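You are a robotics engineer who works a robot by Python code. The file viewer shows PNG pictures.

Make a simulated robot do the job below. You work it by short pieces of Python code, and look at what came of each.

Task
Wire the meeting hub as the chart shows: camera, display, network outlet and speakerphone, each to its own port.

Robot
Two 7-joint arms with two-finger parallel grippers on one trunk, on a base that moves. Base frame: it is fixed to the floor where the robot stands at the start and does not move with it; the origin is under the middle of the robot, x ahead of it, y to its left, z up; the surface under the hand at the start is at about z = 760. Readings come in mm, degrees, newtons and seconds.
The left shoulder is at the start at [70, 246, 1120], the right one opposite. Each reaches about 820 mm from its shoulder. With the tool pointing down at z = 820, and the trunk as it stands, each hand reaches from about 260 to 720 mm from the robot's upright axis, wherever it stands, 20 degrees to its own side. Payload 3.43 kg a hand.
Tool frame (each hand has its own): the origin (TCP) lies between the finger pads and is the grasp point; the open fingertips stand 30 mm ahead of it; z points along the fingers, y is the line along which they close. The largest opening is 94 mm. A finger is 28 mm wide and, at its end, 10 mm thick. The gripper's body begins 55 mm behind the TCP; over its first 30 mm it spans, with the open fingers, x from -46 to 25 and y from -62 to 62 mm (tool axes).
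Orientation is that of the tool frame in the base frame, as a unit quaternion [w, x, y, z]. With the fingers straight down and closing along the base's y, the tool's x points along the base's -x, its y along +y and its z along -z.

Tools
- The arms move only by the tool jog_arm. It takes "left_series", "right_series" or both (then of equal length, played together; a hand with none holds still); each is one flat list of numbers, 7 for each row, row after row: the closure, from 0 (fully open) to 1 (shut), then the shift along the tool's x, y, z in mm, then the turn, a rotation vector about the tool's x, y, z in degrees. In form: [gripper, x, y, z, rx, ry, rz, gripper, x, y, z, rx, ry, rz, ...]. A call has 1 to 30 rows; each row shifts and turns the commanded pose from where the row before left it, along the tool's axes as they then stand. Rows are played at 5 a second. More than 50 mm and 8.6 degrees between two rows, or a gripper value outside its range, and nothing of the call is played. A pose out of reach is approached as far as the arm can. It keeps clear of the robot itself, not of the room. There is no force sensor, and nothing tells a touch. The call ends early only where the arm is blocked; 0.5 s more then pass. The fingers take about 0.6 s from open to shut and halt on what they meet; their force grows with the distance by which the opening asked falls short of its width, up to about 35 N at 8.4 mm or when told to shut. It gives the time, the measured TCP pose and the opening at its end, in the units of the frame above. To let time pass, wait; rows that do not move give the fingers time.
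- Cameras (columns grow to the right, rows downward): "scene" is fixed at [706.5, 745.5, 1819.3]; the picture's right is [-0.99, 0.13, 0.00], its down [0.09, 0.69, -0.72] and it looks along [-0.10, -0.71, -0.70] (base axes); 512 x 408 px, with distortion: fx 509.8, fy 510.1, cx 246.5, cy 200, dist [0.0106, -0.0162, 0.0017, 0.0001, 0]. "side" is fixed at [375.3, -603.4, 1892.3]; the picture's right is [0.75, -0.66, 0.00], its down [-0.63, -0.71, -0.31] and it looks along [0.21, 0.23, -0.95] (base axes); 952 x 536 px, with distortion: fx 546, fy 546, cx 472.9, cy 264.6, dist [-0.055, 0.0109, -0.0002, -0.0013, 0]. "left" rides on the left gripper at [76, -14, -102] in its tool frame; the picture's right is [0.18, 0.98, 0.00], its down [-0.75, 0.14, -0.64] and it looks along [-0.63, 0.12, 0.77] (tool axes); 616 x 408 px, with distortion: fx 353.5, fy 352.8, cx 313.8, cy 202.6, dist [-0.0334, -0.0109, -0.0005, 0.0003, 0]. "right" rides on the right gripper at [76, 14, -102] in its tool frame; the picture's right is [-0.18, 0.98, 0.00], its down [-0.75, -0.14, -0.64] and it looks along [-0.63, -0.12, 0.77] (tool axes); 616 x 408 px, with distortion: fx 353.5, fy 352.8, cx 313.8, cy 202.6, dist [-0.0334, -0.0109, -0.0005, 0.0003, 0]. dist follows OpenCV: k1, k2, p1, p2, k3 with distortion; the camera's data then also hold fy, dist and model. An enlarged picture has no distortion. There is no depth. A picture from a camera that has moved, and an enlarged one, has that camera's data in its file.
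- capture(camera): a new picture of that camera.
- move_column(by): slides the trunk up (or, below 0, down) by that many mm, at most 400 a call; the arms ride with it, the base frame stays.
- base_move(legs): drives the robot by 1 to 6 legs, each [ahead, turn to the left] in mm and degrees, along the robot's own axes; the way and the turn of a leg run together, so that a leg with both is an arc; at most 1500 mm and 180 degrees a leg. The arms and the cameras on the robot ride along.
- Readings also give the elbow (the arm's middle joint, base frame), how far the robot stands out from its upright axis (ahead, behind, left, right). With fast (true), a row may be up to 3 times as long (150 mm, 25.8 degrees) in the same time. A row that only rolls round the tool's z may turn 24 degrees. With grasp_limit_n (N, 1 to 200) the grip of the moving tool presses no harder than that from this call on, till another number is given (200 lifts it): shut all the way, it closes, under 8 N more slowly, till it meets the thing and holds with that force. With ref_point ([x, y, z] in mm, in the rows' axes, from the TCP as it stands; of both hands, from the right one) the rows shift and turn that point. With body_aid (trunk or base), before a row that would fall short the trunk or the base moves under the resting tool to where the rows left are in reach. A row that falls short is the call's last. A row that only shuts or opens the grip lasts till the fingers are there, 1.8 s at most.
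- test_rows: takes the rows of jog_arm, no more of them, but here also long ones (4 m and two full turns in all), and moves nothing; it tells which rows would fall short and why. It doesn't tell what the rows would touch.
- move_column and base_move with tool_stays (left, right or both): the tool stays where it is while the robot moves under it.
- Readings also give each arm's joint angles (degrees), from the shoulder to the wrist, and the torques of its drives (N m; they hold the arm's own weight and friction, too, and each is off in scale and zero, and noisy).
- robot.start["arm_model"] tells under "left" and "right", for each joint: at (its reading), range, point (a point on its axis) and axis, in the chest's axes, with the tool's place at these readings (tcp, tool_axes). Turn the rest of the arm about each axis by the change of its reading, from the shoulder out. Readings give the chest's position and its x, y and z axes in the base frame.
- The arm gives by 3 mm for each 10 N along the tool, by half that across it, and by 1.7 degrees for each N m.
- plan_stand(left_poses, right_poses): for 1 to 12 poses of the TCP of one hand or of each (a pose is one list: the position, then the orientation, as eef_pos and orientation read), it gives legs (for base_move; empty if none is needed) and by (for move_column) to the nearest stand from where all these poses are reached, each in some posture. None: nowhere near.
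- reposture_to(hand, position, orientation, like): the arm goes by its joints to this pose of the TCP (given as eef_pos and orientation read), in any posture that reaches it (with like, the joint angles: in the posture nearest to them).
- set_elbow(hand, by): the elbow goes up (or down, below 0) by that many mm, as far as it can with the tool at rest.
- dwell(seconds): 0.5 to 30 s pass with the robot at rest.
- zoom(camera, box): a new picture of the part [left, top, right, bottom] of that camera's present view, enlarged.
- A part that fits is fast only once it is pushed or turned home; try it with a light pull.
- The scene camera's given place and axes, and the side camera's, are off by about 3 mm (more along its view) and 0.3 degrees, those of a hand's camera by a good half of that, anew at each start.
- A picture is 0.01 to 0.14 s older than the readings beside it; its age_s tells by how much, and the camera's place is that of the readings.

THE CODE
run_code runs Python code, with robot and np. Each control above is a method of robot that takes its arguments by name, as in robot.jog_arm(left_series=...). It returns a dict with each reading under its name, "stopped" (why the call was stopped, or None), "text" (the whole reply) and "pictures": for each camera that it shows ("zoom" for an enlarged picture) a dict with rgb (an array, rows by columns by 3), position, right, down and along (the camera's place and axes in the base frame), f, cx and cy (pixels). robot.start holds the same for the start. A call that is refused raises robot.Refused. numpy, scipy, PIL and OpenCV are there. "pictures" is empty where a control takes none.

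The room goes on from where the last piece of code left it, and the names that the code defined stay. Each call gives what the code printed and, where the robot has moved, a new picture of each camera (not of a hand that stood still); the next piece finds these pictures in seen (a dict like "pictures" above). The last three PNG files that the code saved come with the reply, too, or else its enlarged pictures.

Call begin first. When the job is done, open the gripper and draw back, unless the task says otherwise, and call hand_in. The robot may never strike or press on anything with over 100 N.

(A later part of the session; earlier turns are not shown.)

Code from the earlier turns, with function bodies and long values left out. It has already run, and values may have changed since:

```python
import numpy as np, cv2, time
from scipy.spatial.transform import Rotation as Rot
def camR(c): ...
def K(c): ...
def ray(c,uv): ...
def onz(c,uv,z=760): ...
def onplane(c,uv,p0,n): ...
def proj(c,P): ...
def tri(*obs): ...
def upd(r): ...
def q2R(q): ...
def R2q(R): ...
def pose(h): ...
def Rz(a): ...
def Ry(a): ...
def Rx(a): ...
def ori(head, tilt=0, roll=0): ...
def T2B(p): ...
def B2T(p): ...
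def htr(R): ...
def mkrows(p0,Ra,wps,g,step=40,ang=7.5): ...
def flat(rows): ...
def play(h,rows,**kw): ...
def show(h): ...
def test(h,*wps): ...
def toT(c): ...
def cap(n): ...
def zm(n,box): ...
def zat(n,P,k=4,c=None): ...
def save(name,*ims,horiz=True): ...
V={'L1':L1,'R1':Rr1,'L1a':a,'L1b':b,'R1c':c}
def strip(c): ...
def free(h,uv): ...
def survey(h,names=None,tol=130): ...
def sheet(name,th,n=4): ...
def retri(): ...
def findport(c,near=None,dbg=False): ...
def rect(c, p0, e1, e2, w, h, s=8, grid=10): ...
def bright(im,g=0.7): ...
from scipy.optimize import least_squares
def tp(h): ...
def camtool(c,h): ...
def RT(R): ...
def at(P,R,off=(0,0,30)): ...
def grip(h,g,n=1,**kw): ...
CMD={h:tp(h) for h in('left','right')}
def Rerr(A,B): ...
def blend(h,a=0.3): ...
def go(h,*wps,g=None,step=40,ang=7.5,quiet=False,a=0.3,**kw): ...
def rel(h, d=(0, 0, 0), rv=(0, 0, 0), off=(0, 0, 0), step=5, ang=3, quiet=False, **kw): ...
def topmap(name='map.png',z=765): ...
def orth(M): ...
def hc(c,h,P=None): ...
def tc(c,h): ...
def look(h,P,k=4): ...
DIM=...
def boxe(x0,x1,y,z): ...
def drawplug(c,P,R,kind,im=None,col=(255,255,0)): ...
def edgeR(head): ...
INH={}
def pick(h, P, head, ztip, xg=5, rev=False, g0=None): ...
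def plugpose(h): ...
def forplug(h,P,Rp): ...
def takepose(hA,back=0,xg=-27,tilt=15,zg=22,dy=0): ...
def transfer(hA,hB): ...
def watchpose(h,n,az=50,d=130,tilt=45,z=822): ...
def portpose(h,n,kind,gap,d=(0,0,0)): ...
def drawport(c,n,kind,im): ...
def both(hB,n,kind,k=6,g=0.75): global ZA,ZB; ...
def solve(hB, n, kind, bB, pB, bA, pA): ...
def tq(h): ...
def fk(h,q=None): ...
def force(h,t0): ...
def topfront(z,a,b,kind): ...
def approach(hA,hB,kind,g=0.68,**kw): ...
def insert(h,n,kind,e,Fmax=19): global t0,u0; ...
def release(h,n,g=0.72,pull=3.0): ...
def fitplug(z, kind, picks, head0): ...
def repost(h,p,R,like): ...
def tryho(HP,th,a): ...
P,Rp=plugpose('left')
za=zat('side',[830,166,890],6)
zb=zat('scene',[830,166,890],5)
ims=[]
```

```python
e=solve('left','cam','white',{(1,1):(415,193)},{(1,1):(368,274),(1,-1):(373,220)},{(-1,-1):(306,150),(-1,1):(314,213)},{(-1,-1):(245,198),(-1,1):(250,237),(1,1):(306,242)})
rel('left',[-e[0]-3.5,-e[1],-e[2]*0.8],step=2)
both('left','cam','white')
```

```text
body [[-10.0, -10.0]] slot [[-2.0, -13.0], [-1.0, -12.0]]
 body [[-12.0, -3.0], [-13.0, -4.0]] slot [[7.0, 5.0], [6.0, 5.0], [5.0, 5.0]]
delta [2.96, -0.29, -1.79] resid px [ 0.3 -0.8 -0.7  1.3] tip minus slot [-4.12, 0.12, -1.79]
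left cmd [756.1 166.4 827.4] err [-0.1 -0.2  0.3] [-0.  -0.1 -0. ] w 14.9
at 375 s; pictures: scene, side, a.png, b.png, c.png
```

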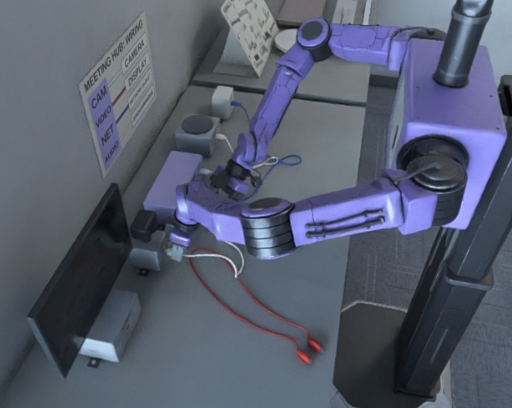

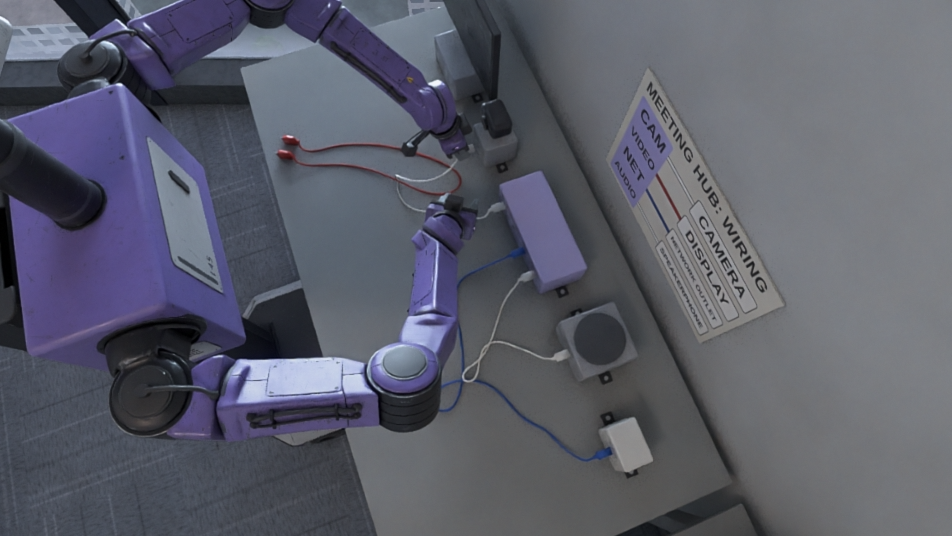

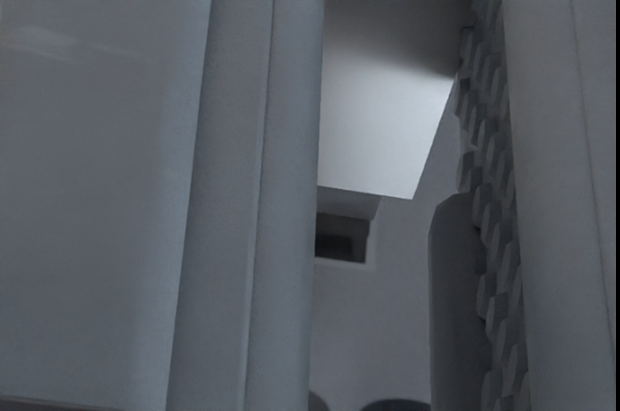

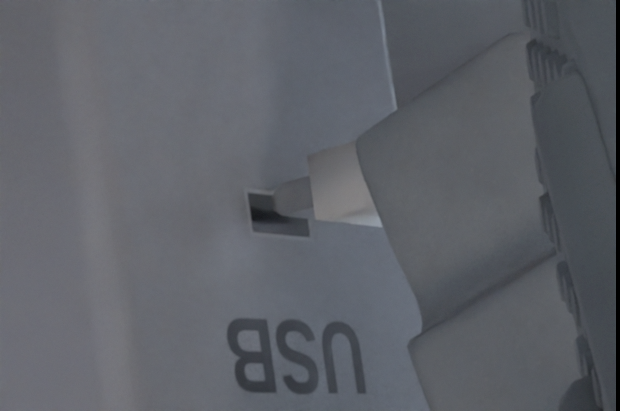

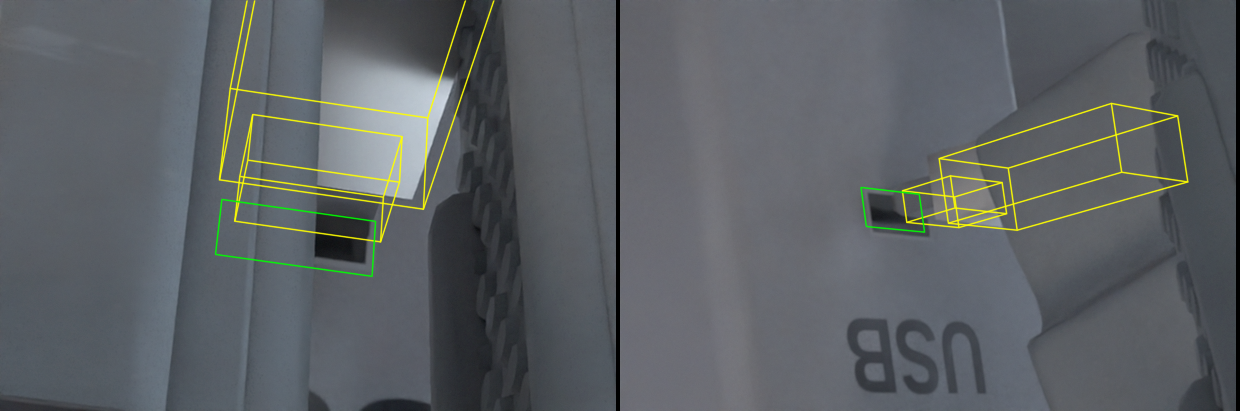

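```python
e=solve('left','cam','white',{(1,1):(412,199)},{(1,1):(365,263)},{(-1,-1):(307,156),(-1,1):(315,219)},{(-1,-1):(248,192),(-1,1):(253,231),(1,1):(310,236)})
insert('left','cam','white',e)
```

```text
body [[-11.0, -10.0]] slot [[-7.0, -13.0]]
 body [[-12.0, -2.0], [-13.0, -4.0]] slot [[7.0, 5.0], [7.0, 5.0], [6.0, 4.0]]
delta [3.1, 0.05, -1.86] resid px [ 0.  -0.  -0.   0.1] tip minus slot [-3.36, 0.34, -0.43]
cmd depth -0.9  read -1.0  fk -1.4 F [ 0.3 -0.3 -1.4]
cmd depth 1.1  read 1.0  fk 0.6 F [ 0.9  0.  -0.2]
cmd depth 3.1  read 1.3  fk 2.1 F [ 5.5 -0.3 -4.2]
cmd depth 5.1  read 3.2  fk 3.5 F [5.7 0.4 0. ]
cmd depth 7.1  read 4.8  fk 4.5 F [ 8.6 -0.3 -1.2]
cmd depth 9.1  read 4.7  fk 5.0 F [11.3  0.  -2.9]
cmd depth 11.1  read 8.2  fk 8.5 F [ 8.1 -0.2 -2. ]
cmd depth 13.1  read 8.7  fk 8.5 F [10.6 -0.1 -1.6]
cmd depth 15.1  read 8.8  fk 8.7 F [14.5 -0.3 -2.7]
cmd depth 17.1  read 8.6  fk 8.8 F [20.2 -1.5 -3.2]
at 382 s; pictures: scene, left, side, a.png
```

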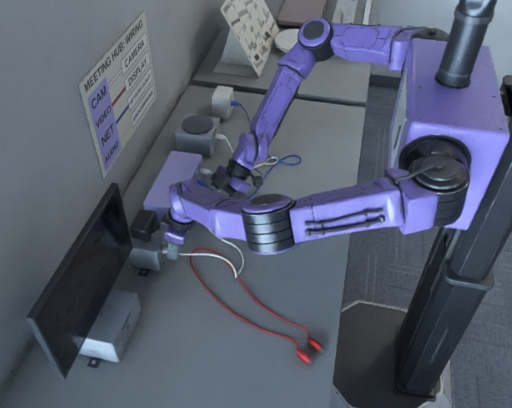

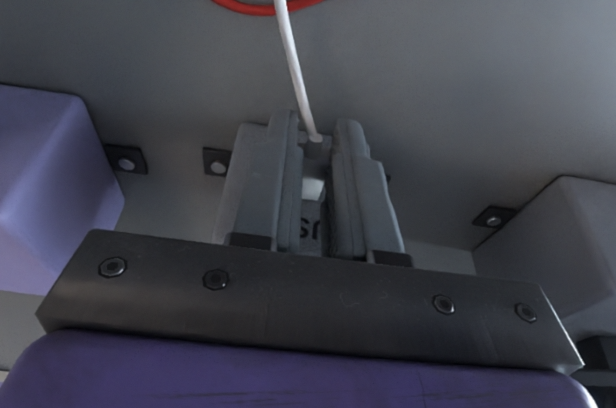

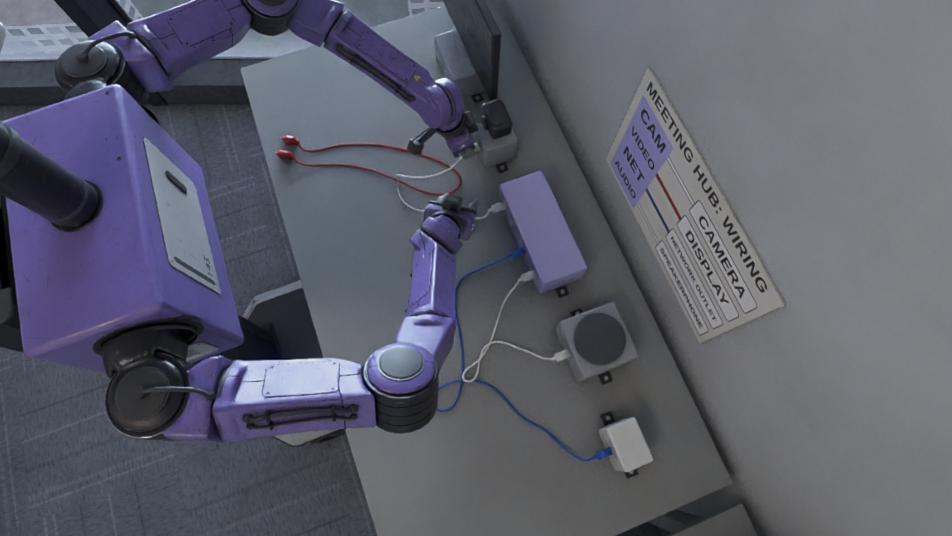

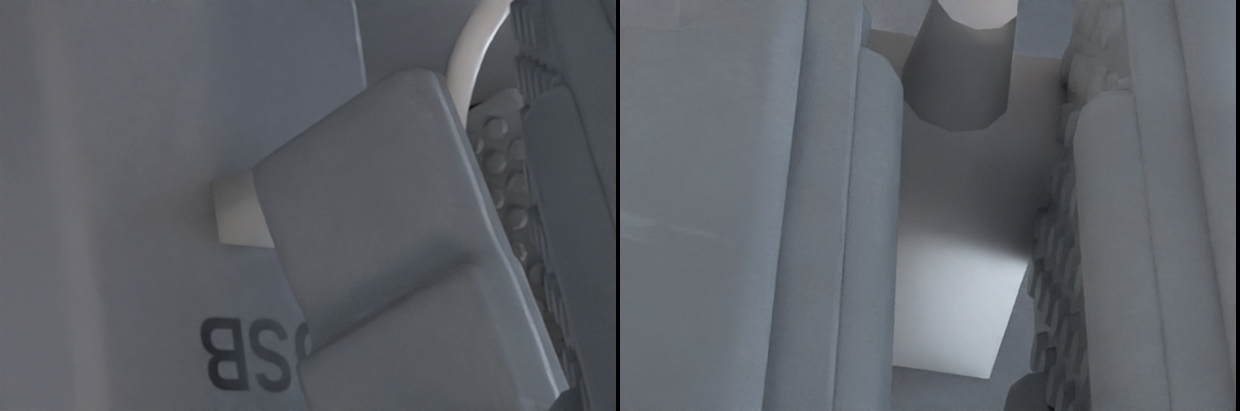

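```python
release('left','cam')
go('right',([640,-70,910],ori(55,35)),([580,-250,940],ori(20,15)),quiet=True); show('right')
go('left',([700,200,920],ori(0,15)),([560,480,950],ori(-10,0)),g=0.7)
topmap()
```

```text
eased: moved -0.2 F [ 3.8 -0.1 -1.5]
pulled: moved 0.3 F [-4.5  1.7 -0.1]
left cmd [758.2 166.1 866.4] err [-0.   1.4 -1.1] [-0.1 -0.1 -0. ] w 26.9
right T [ 580.2 -249.3  938.4] htr [20.1 14.8  0. ] w 51.9 q [141.6  43.2  11.5 130.3 -89.2 -35.4  61.1] elb [ 390.  -438.1 1372.5]
left T [561.4 479.  949.2] htr [-9.9 -0.1 -0.1] w 27.7 q [111.   94.3  56.8 108.8 -67.  -94.3  33.6] elb [ 236.8  537.7 1206.3]
   err [ 1.4 -1.  -0.8] [-0.1  0.1  0.1]
at 393 s; pictures: scene, right, left, side, a.png, map.png
```

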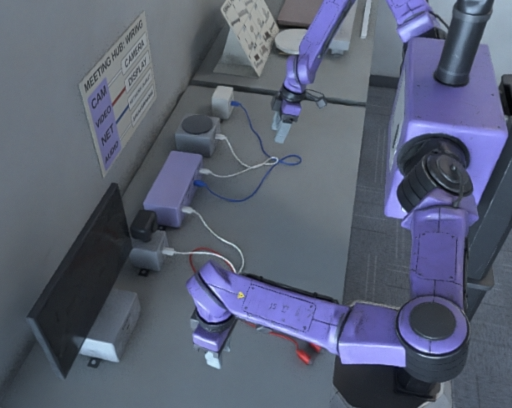

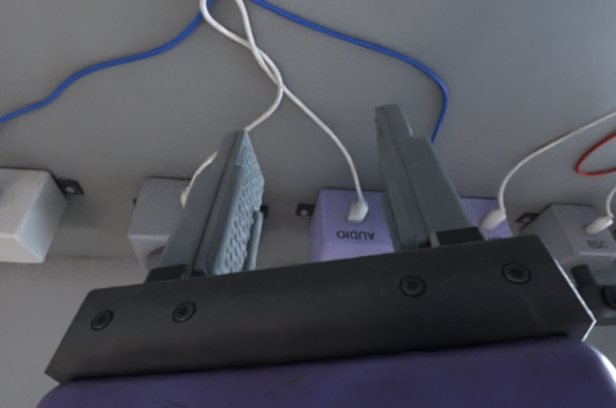

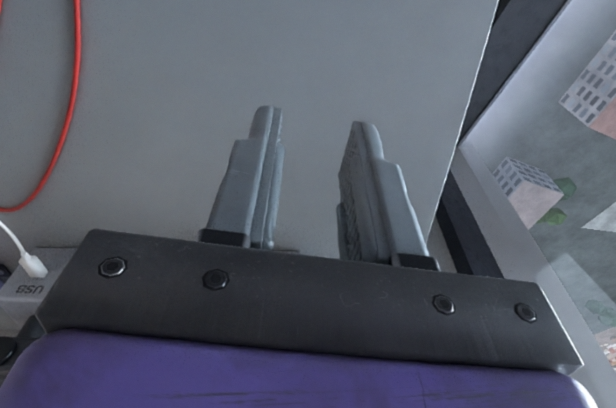

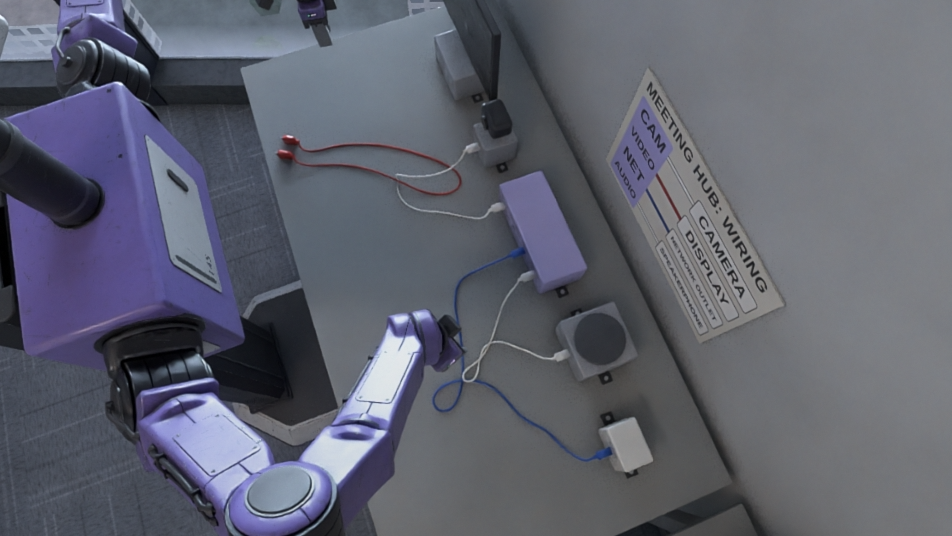

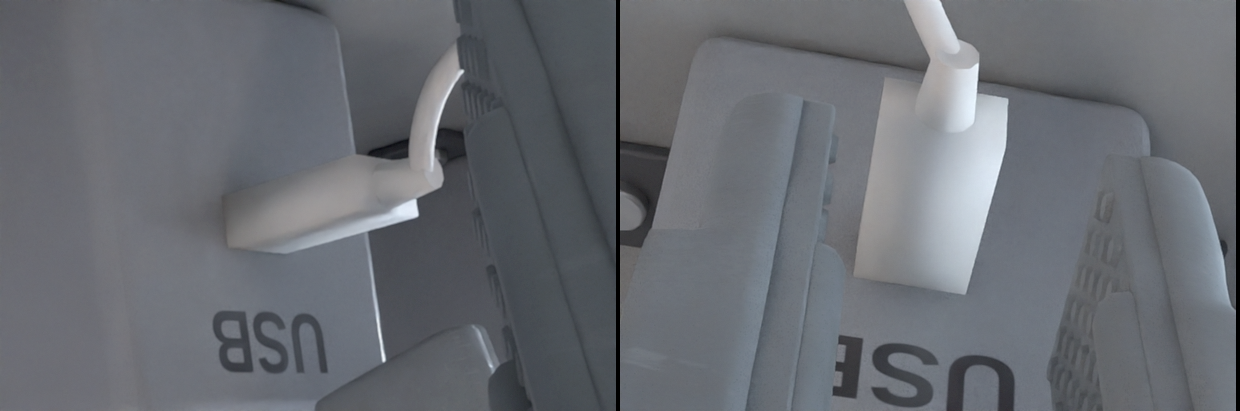

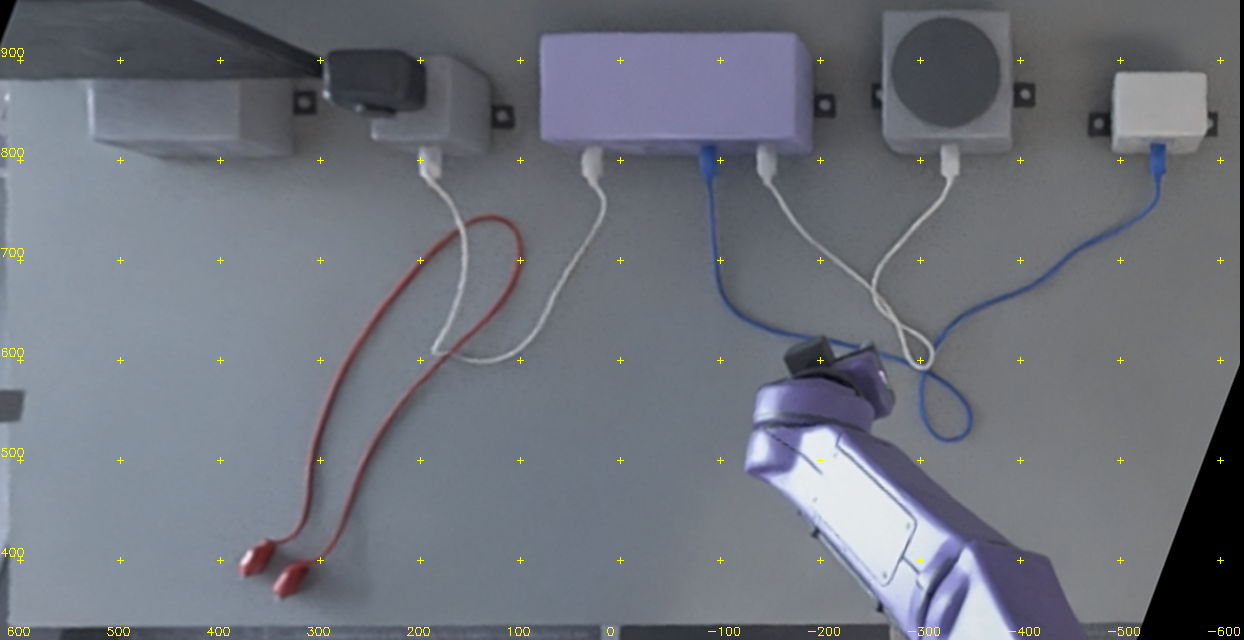

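```python
r=upd(robot.move_column(by=30)); print(r['trunk travel left (down, up)'])
for h in CMD: CMD[h]=(CMD[h][0]+[0,0,30],CMD[h][1]); print(blend(h,0.5))
test('left',at([450,400,850],ori(-30)),at([398,364,805],ori(-30)),at([398,364,768],ori(-30)),at([398,364,815],ori(-30)),at([470,330,830],ori(-110)),at([520,200,820],ori(-180)),at([530,50,800],ori(-240)))
go('left',at([450,400,850],ori(-30)),at([398,364,805],ori(-30)),g=0.7)
z=look('left',[398,360,775],2.5); V['z']=z; save('a.png',bright(z,0.8))
```

```text
[-829.0, 11.0]
(array([ 1. ,  1.1, -0.3]), array([0. , 0.1, 0.1]))
(array([ 0.3,  1.2, -0.6]), array([-0. ,  0.1,  0.1]))
every row is in reach
left T [397.2 363.9 833.5] htr [-30.2   0.1   0.2] w 27.7 q [  93.9  102.8   37.   133.9 -111.1  -67.6   31.5] elb [ 182.4  533.2 1220.4]
   err [-0.8 -0.1 -1.5] [ 0.1 -0.1 -0.2]
at 396 s; pictures: scene, right, left, side, a.png
```

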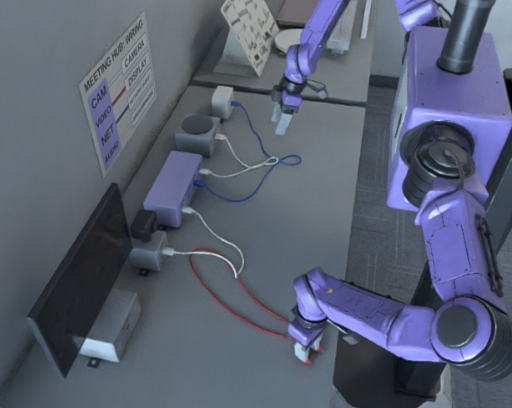

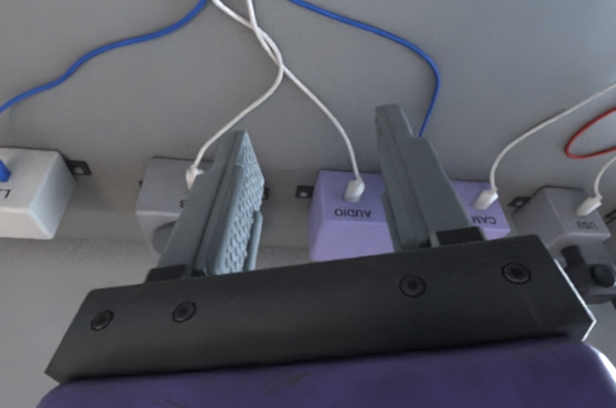

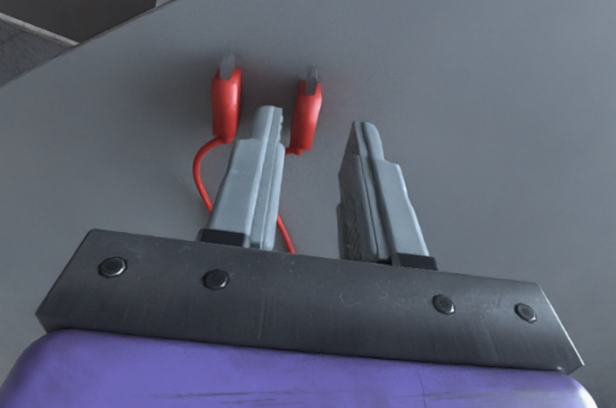

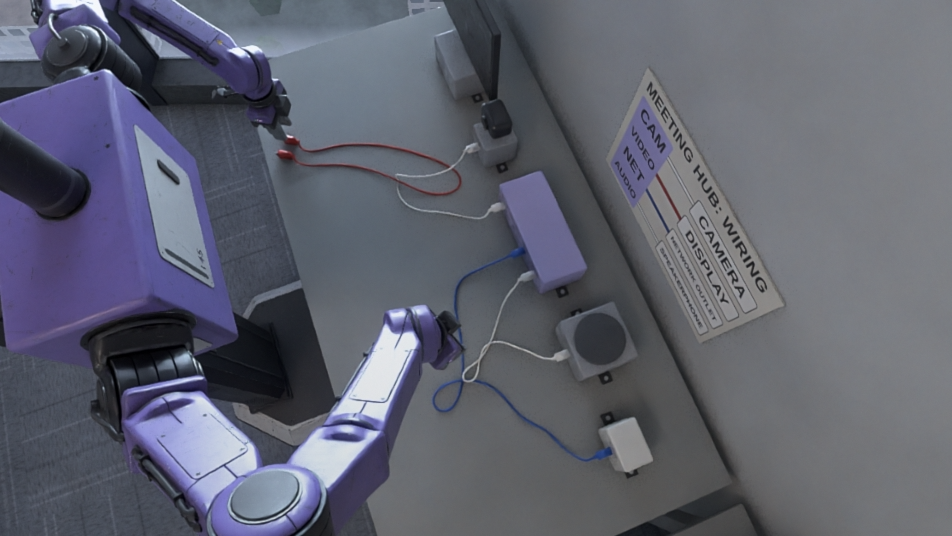

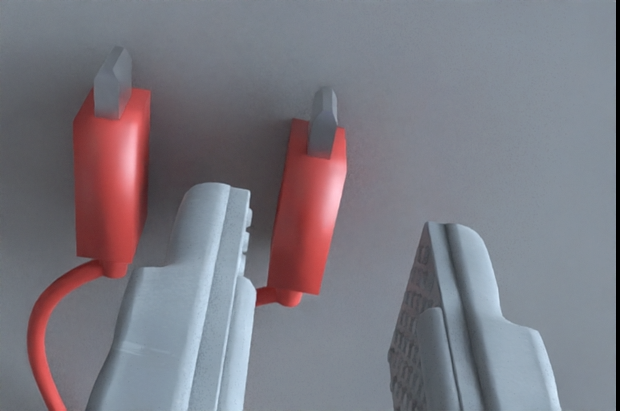

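```python
z=V['z']
pk={'rtl':(267,286),'rtr':(319,295),'fbl':(293,119),'fbr':(345,128),'ftr':(347,172)}
for W,T in[(19,10),(20,10),(21,11),(22,11),(21,10.5)]:
    DIM['red'].update(W=W,T=T); print(W,T); P,hd=fitplug(z,'red',pk,150)
DIM['red'].update(W=21,T=11)
P1,h1=fitplug(z,'red',pk,150)
P2,h2=fitplug(z,'red',{'rtl':(77,256),'rtr':(132,263),'ftl':(74,121),'fbr':(150,90)},150)
im=drawplug(z,P2,edgeR(h2),'red',drawplug(z,P1,edgeR(h1),'red'))
r=V['r1']; im2=drawplug(r,P2,edgeR(h2),'red',drawplug(r,P1,edgeR(h1),'red'))
save('b.png',im,im2)
```

```text
19 10
plug [388.5 365.9 769.5] 148.9 res [ 2.4 -0.3 -2.4 -0.9  3.   1.7 -1.2  2.4 -1.7 -3. ]
20 10
plug [388.2 366.  770. ] 148.9 res [ 2.1  1.  -2.4  0.4  3.   0.2 -1.1  0.9 -1.5 -2.3]
21 11
plug [387.9 365.9 770.5] 149.2 res [-0.7  2.  -0.1  2.  -0.2 -1.7  0.6 -0.3  0.4 -1.4]
22 11
plug [387.6 366.  771. ] 149.2 res [-1.   3.2 -0.1  3.3 -0.2 -3.2  0.6 -1.7  0.6 -0.7]
21 10.5
plug [387.9 366.  770.5] 149.1 res [ 0.6  2.1 -1.3  1.8  1.4 -1.5 -0.2 -0.4 -0.5 -1.5]
plug [387.9 365.9 770.5] 149.2 res [-0.7  2.  -0.1  2.  -0.2 -1.7  0.6 -0.3  0.4 -1.4]
plug [367.8 331.9 770.5] 151.6 res [-0.4  0.9  0.2  1.5 -1.6 -0.9  2.  -0.9]
at 396 s; pictures: b.png
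```

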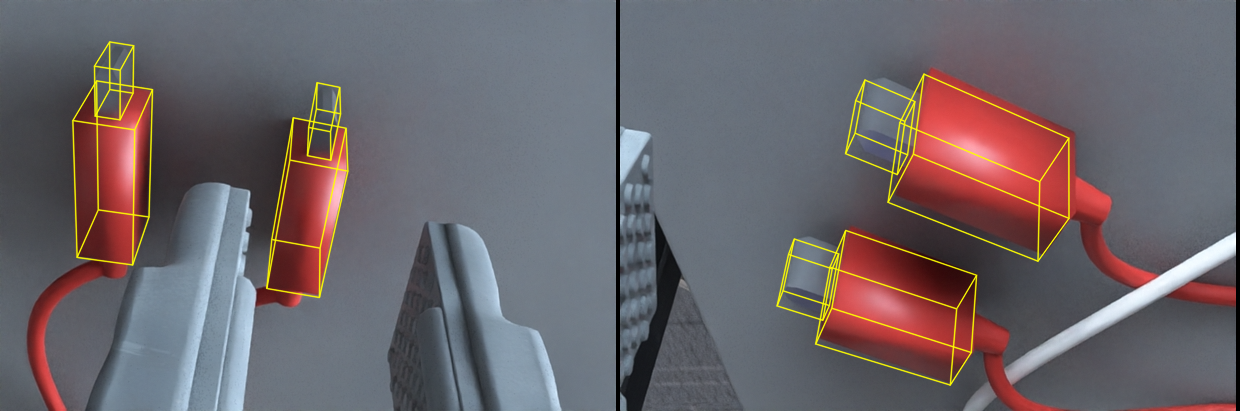

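```python
pick('left',P1,h1,767,xg=-12,rev=True)
SP=np.array([520.,40,770.5])
go('left',forplug('left',[450,380,830],edgeR(90)),forplug('left',[510,280,830],edgeR(20)),forplug('left',[515,160,825],edgeR(-35)),forplug('left',SP+[0,0,40],edgeR(-62)),step=25)
go('left',forplug('left',SP+[0,0,0.6],edgeR(-62)),step=8)
grip('left',0.7,1); rel('left',[0,0,40],step=10)
z=look('left',SP+[-6,12,4],3); V['z']=z; save('a.png',drawplug(z,SP,edgeR(-62),'red'))
```

```text
left T [400.  359.6 797. ] htr [-30.8   0.2   0.1] w 27.7 q [  93.1   90.9   30.   127.6 -118.2  -56.5   37.9] elb [ 237.1  536.  1223.4]
   err [ 1.8 -0.2  0. ] [-0.  -0.2 -0.1]
width 9.8 in hand [12.5 -0.3 26.5]
left cmd [398.7 359.7 842. ] err [-0.7  0.6 -1. ] [-0.  -0.  -0.1] w 9.8
left T [513.7  50.8 836.9] htr [118.    0.2  -0. ] w 9.8 q [  85.1   21.2   55.7  108.8  -89.3  -68.2 -129.4] elb [ 507.9  333.1 1210.2]
   err [-0.2 -0.1 -0.1] [ 0.1  0.  -0. ]
left T [513.4  50.9 796.6] htr [118.    0.2   0.1] w 9.8 q [  80.9   19.1   53.9  103.7  -93.   -64.9 -130.7] elb [ 506.8  323.  1185.1]
   err [-0.6 -0.1 -1. ] [ 0.1  0.1 -0. ]
left cmd [513.8  50.9 837.3] err [-0.3  0.6 -0.3] [ 0.1  0.1 -0. ] w 27.8
at 411 s; pictures: scene, left, side, a.png
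```

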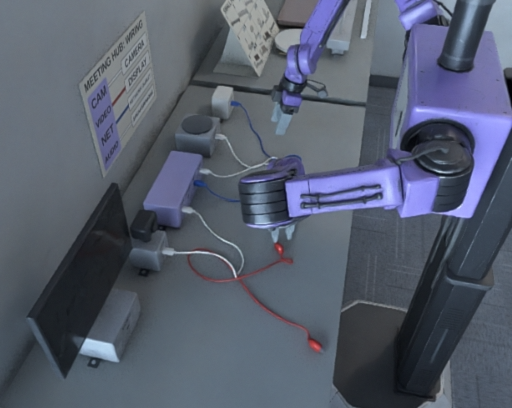

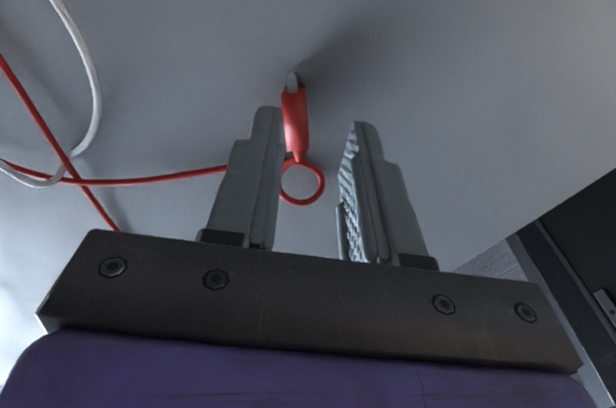

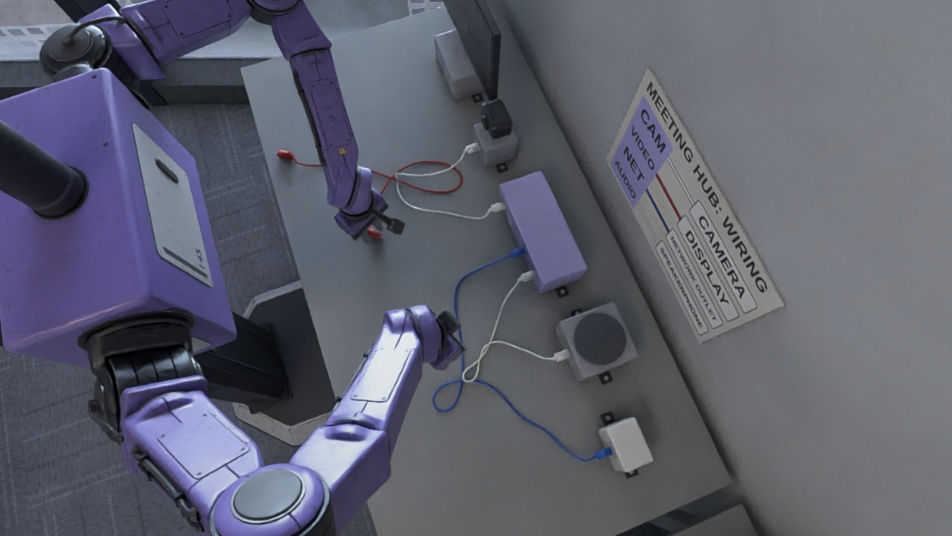

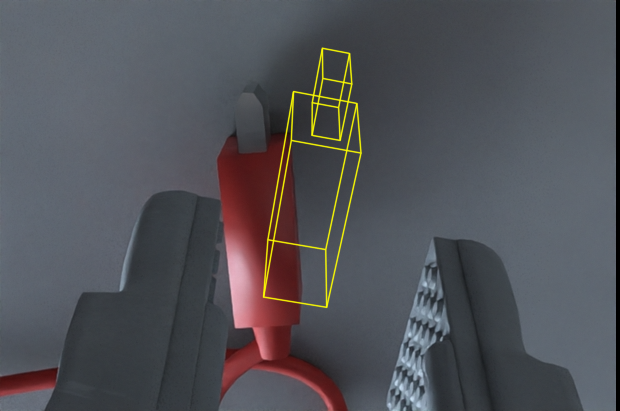

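```python
P,hd=fitplug(V['z'],'red',{'rtl':(234,328),'rtr':(299,324),'ftl':(218,158),'fbr':(284,133)},-45)
go('left',([515,70,900],ori(118)),([530,220,930],ori(200)),([540,290,950],ori(250,10)))
go('right',([560,-150,930],ori(70,5)),at([P[0],P[1],860],ori(hd+180)),at([P[0]-3,P[1]+3,803],ori(hd+180)),g=0.7)
z=look('right',P+[-7,7,4],3); V['z']=z; save('a.png',bright(z,0.9),drawplug(z,P,edgeR(hd),'red'))
```

```text
plug [526.4  50.4 770.5] -49.5 res [ -1.6  -2.5  -3.7  -0.3  -0.4  14.7   5.7 -13.2]
left T [539.9 289.  949.2] htr [-109.9   10.3    0.2] w 27.8 q [118.3  76.2  39.7 124.  -66.5 -74.5 -47.1] elb [ 318.1  524.2 1265. ]
   err [-0.1 -1.  -0.8] [-0.4 -0.1  0.1]
right T [522.2  54.6 833.5] htr [130.4  -0.    0. ] w 27.6 q [ 94.5  -5.9  47.1  92.7 -72.1 -54.4 -20.1] elb [ 513.7 -194.2 1253.9]
   err [-1.2  1.2  0.5] [ 0.   0.  -0.1]
at 419 s; pictures: scene, right, left, side, b.png, a.png
```

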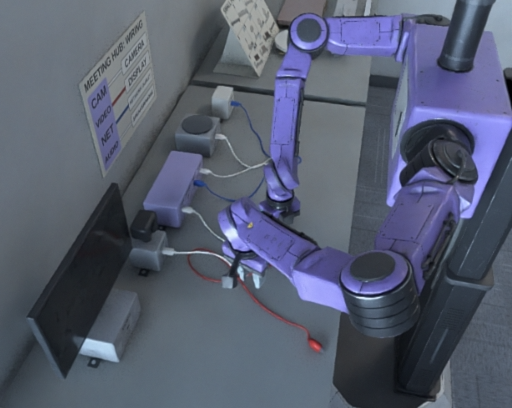

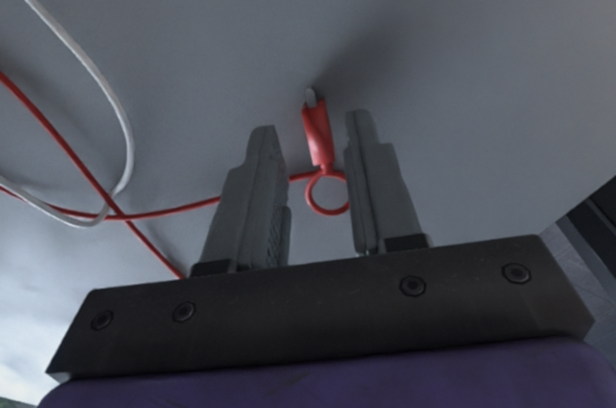

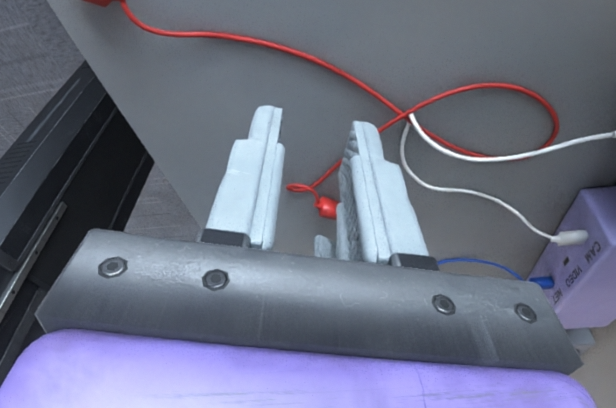

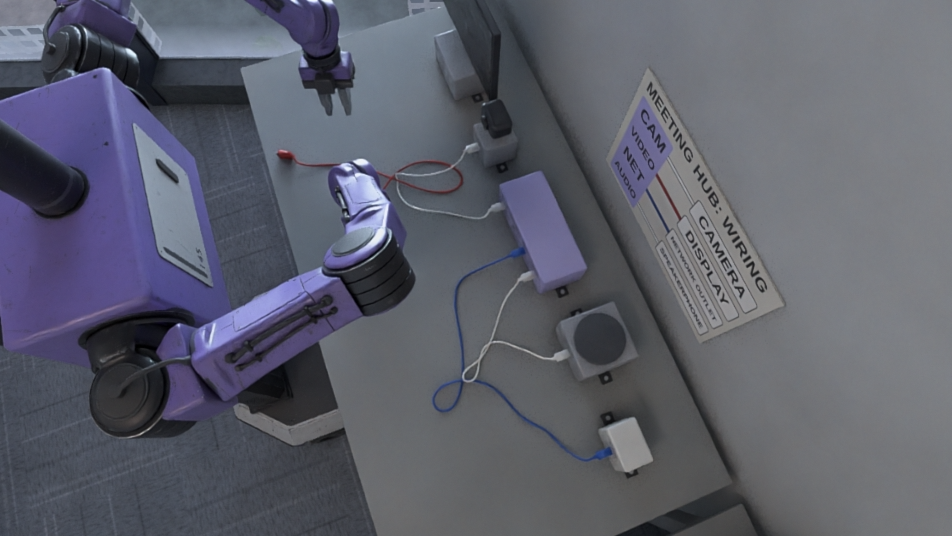

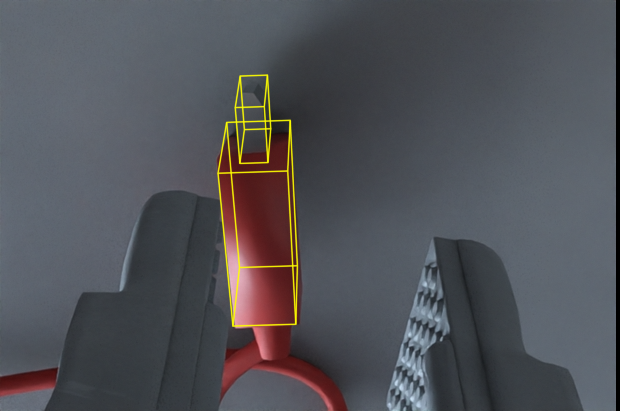

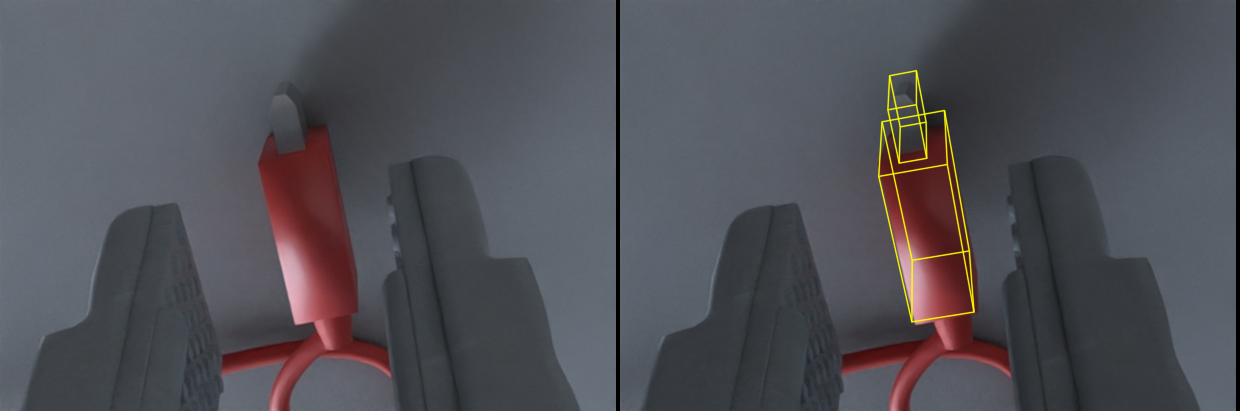

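```python
zr=V['z']
def locs(kind,k):
    d=DIM[kind]; return np.array([0 if k[0]=='f' else -28,-d['W']/2 if k[1]=='t' else d['W']/2,d['T']/2 if k[2]=='l' else -d['T']/2])
def fit6(views,kind,P0,R0_,wz=None):
    def res(x):
        P=P0+x[:3]; R=R0_@Rot.from_rotvec(x[3:]).as_matrix()
        r=[proj(z,P+R@locs(kind,k))[0]-uv for z,pk in views for k,uv in pk.items()]
        if wz: r.append([wz*(min((P+R@locs(kind,k))[2] for k in('fbl','fbr','rbl','rbr'))-760)])
        return np.concatenate(r)
    s=least_squares(res,np.zeros(6)); P=P0+s.x[:3]; R=R0_@Rot.from_rotvec(s.x[3:]).as_matrix()
    print('P',P,'rot in plug axes',np.degrees(s.x[3:]),'res',s.fun); return P,R
zl=look('left',P+[-7,7,4],6)
P6,R6=fit6([(zr,{'rtl':(294,323),'rtr':(357,313),'ftl':(260,163),'fbr':(327,127)})],'red',P,edgeR(hd),wz=5)
print(R6[:,0].round(3).tolist(),R6[:,2].round(3).tolist())
save('a.png',drawplug(zr,P6,R6,'red'),drawplug(zl,P6,R6,'red',bright(zl)))
```

```text
P [526.   50.4 770.1] rot in plug axes [ 1.7 -0.5 14.1] res [-0.4  3.3  1.1  1.8 -0.6 -2.2 -0.1 -2.1 -1.2]
[0.639, -0.729, -0.244] [0.757, 0.653, 0.031]
at 419 s; pictures: a.png
```

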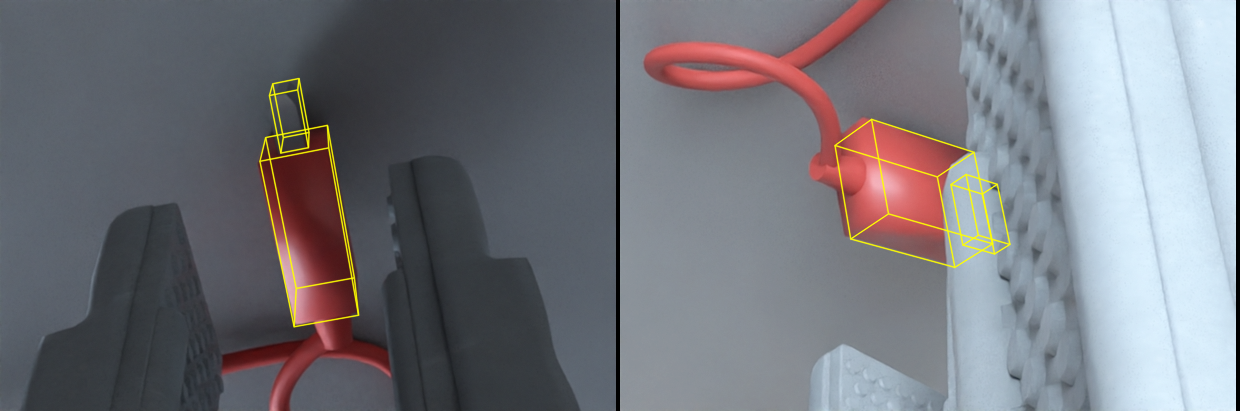

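```python
X=R6[:,0]; hd=np.degrees(np.arctan2(X[1],X[0])); pit=np.degrees(np.arcsin(-X[2])); print(hd,pit)
Rp=edgeR(hd)@Rz(pit); R=ori(hd+180,pit); print((RT(R).T@Rp).round(2).tolist())
G=P6+Rp@[5,3,0]
go('right',at(G-25*Rp[:,1],R),quiet=True,g=0.7); go('right',at(G,R),step=8)
w=grip('right',1.0,2); p,Rt=CMD['right']; INH['right']=(Rt.T@(P6-p),Rt.T@Rp); print(w,INH['right'][0])
rel('right',[0,0,45],step=15)
HP=np.array([605.,-5,860]); HR=Rz(-115)@Rx(-138)
go('right',forplug('right',[570,30,850],edgeR(-85)),forplug('right',HP,HR),step=25)
approach('right','left','red',g=0.6)
```

```text
-48.77851389369382 14.11502177825099
[[1.0, -0.0, 0.0], [-0.0, -0.0, -1.0], [-0.0, 1.0, -0.0]]
right T [534.6  41.8 795.6] htr [131.3  14.   -0.4] w 27.6 q [ 83.7   4.6  50.2  86.5 -68.1 -46.8 -43.5] elb [ 517.4 -244.7 1202.1]
   err [ 1.1 -0.   0.5] [ 0.1 -0.4  0.1]
10.1 [-5.2  0.3 27.2]
right cmd [533.9  41.8 840.2] err [ 0.6 -1.  -0.6] [0.1 0.1 0.1] w 10.1
right T [622.3 -19.1 878.9] htr [65.5  0.3 48. ] w 10.1 q [  78.9    5.    57.    46.8    0.5 -101.9   -7.8] elb [ 512.1 -247.2 1177.1]
   err [ 1.  -0.8  0.9] [ 0.2 -0.   0.2]
at 430 s; pictures: scene, right, left, side, a.png
```

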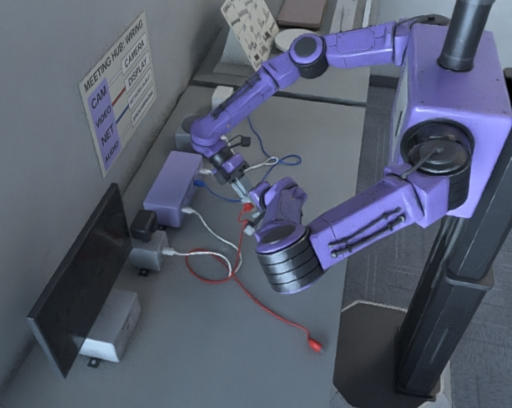

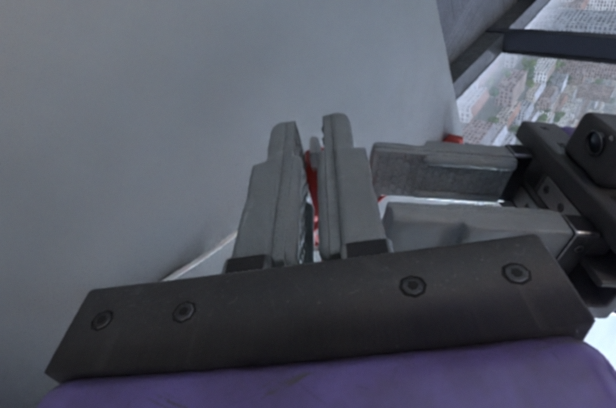

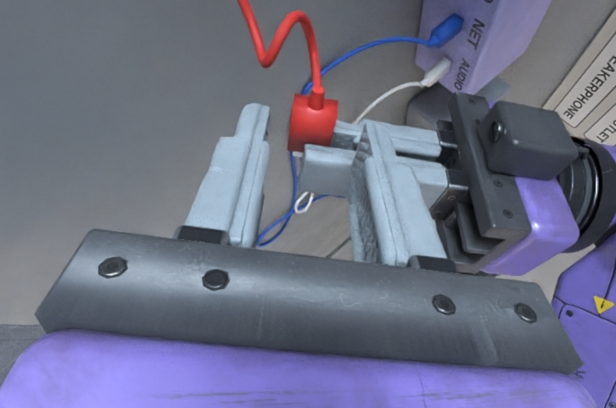

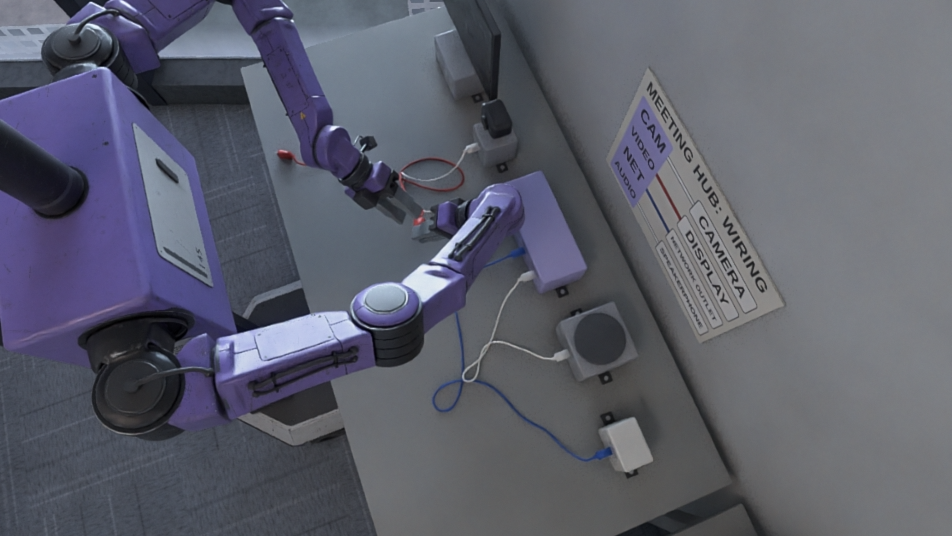

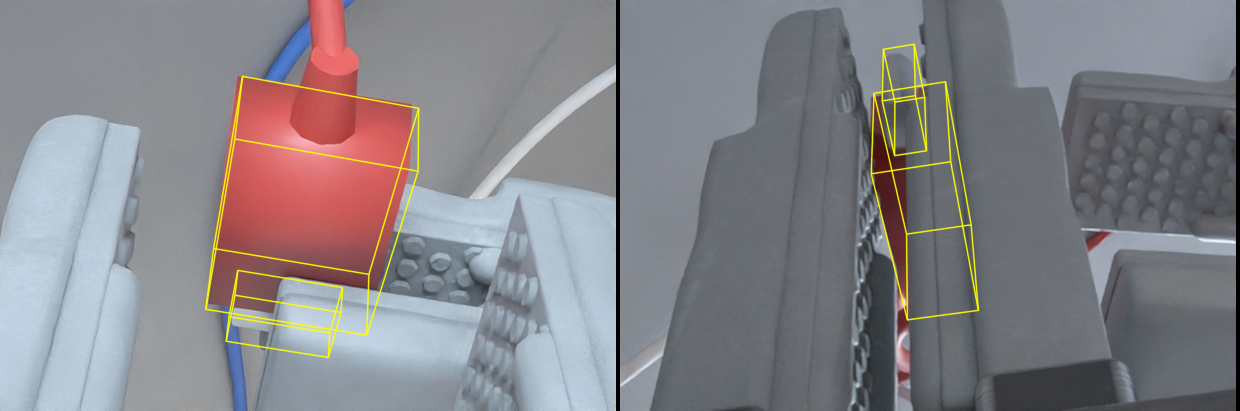

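```python
go('left',takepose('right',0,dy=-0.5,xg=-27.9),step=8)
transfer('right','left')
P,Rp=plugpose('left')
zb=look('left',P-5*Rp[:,0],4); za=look('right',P-5*Rp[:,0],3)
save('d.png',drawplug(zb,P,Rp,'red',bright(zb)),drawplug(za,P,Rp,'red',bright(za)))
go('right',([640,-120,950],ori(55,10,20)),([600,-130,930],ori(50,25)),g=0.45)
go('left',forplug('left',[590,80,865],Rz(-75)@Rx(-160)),forplug('left',[590,230,860],Rz(-25)@Rx(180)),forplug('left',[620,370,850],Rx(180)),portpose('left','dis','red',90,(0,0,30)),portpose('left','dis','red',50,(0,0,8)),step=25)
test('right',watchpose('right','dis',az=55,d=400,z=900),watchpose('right','dis',az=55,d=260,z=850))
```

```text
left T [606.1  31.9 876. ] htr [-114.8   15.    41.9] w 37.6 q [  75.2   40.2   62.9  114.2 -154.8  -40.     6.2] elb [ 456.2  414.6 1175.8]
   err [-0.1  0.6  0.2] [-0.   0.1  0.1]
B width 20.2
right cmd [649.3 -38.1 908.4] err [ 0.1 -1.4 -0. ] [-0.  -0.1 -0.2] w 25.7
B width 20.0 [-27.1   0.   29.4]
right T [ 599.2 -131.4  930.5] htr [49.7 25.   0.2] w 51.9 q [ 119.7   35.8   29.2  122.7 -110.8  -25.2   54.3] elb [ 456.7 -402.5 1346. ]
   err [-0.8 -1.4  0.5] [ 0.1  0.2 -0.3]
left T [710.9 397.1 833.4] htr [-0.  15.2  0. ] w 19.9 q [ 74.   59.7  72.7  81.2 -89.  -51.7  42.7] elb [ 388.4  482.1 1198.2]
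   err [-0.9  0.1  0. ] [ 0.  -0.2 -0. ]
every row is in reach
at 442 s; pictures: scene, right, left, side, d.png
```

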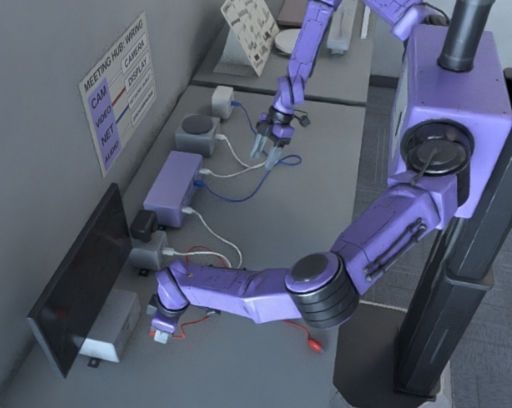

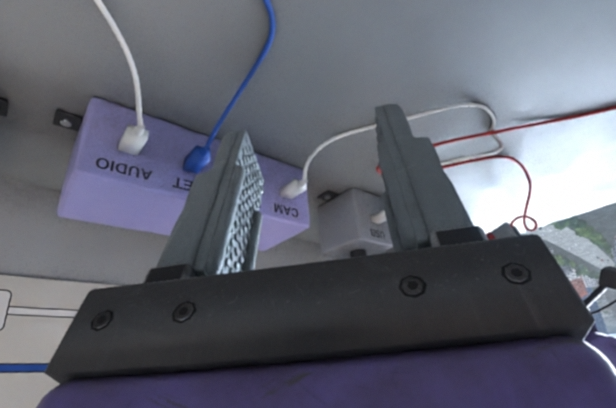

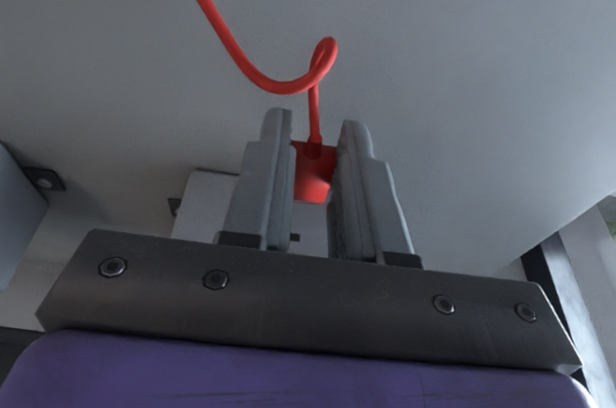

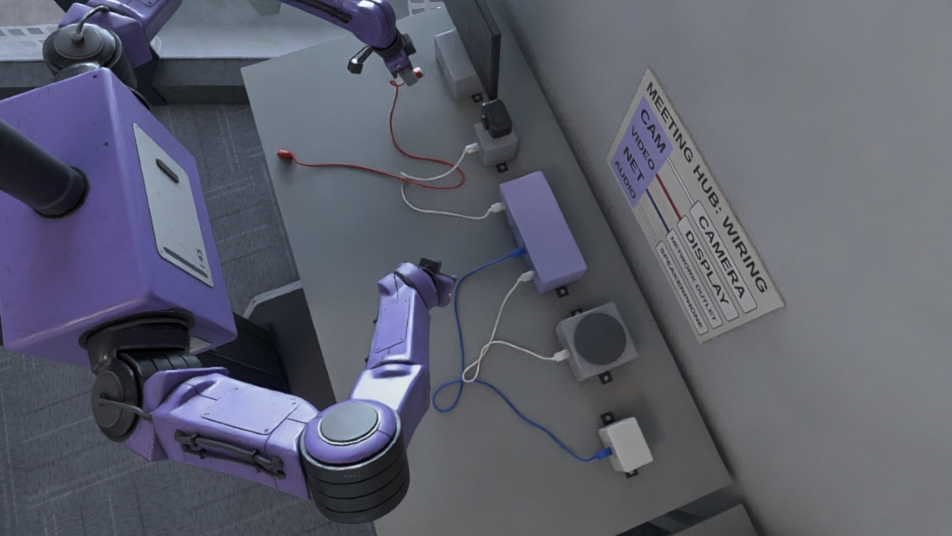

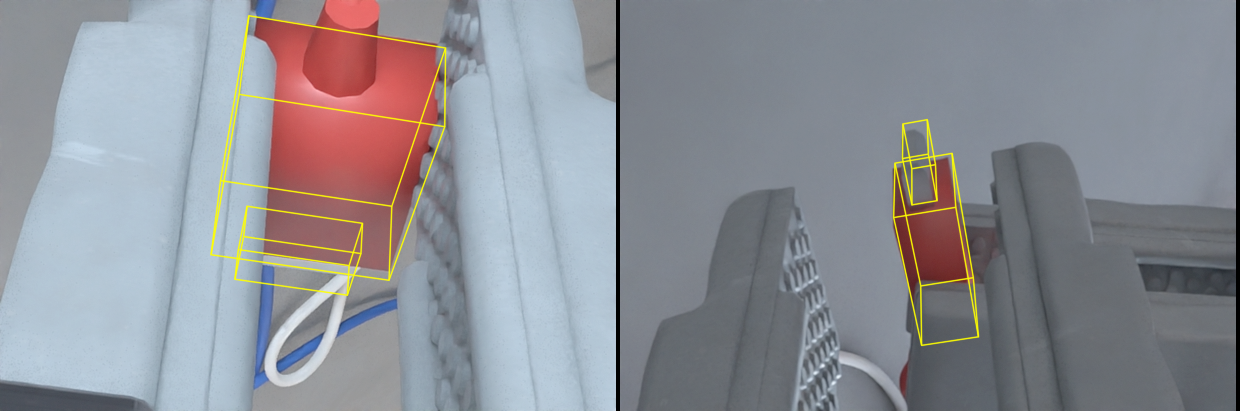

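```python
go('right',watchpose('right','dis',az=58,d=400,z=900),watchpose('right','dis',az=58,d=270,z=852),step=25)
test('left',portpose('left','dis','red',-22))
go('left',portpose('left','dis','red',20),portpose('left','dis','red',7),step=8)
both('left','dis','red')
```

```text
right T [662.  168.  852.5] htr [57.7 45.1 -0.1] w 51.9 q [  79.2   -1.9   56.2   73.7 -138.4  -22.6   72.1] elb [ 511.8 -210.8 1179.3]
   err [ 0.5 -0.   0.5] [ 0.  -0.1 -0.3]
every row is in reach
left T [754.6 397.1 824.9] htr [-0.1 15.3 -0.1] w 19.9 q [ 73.1  50.9  73.7  67.1 -81.5 -51.6  34.8] elb [ 423.5  457.1 1182.2]
   err [-0.2  0.1 -0.5] [-0.1 -0.3 -0.1]
at 448 s; pictures: scene, right, left, side, a.png, b.png, c.png
```

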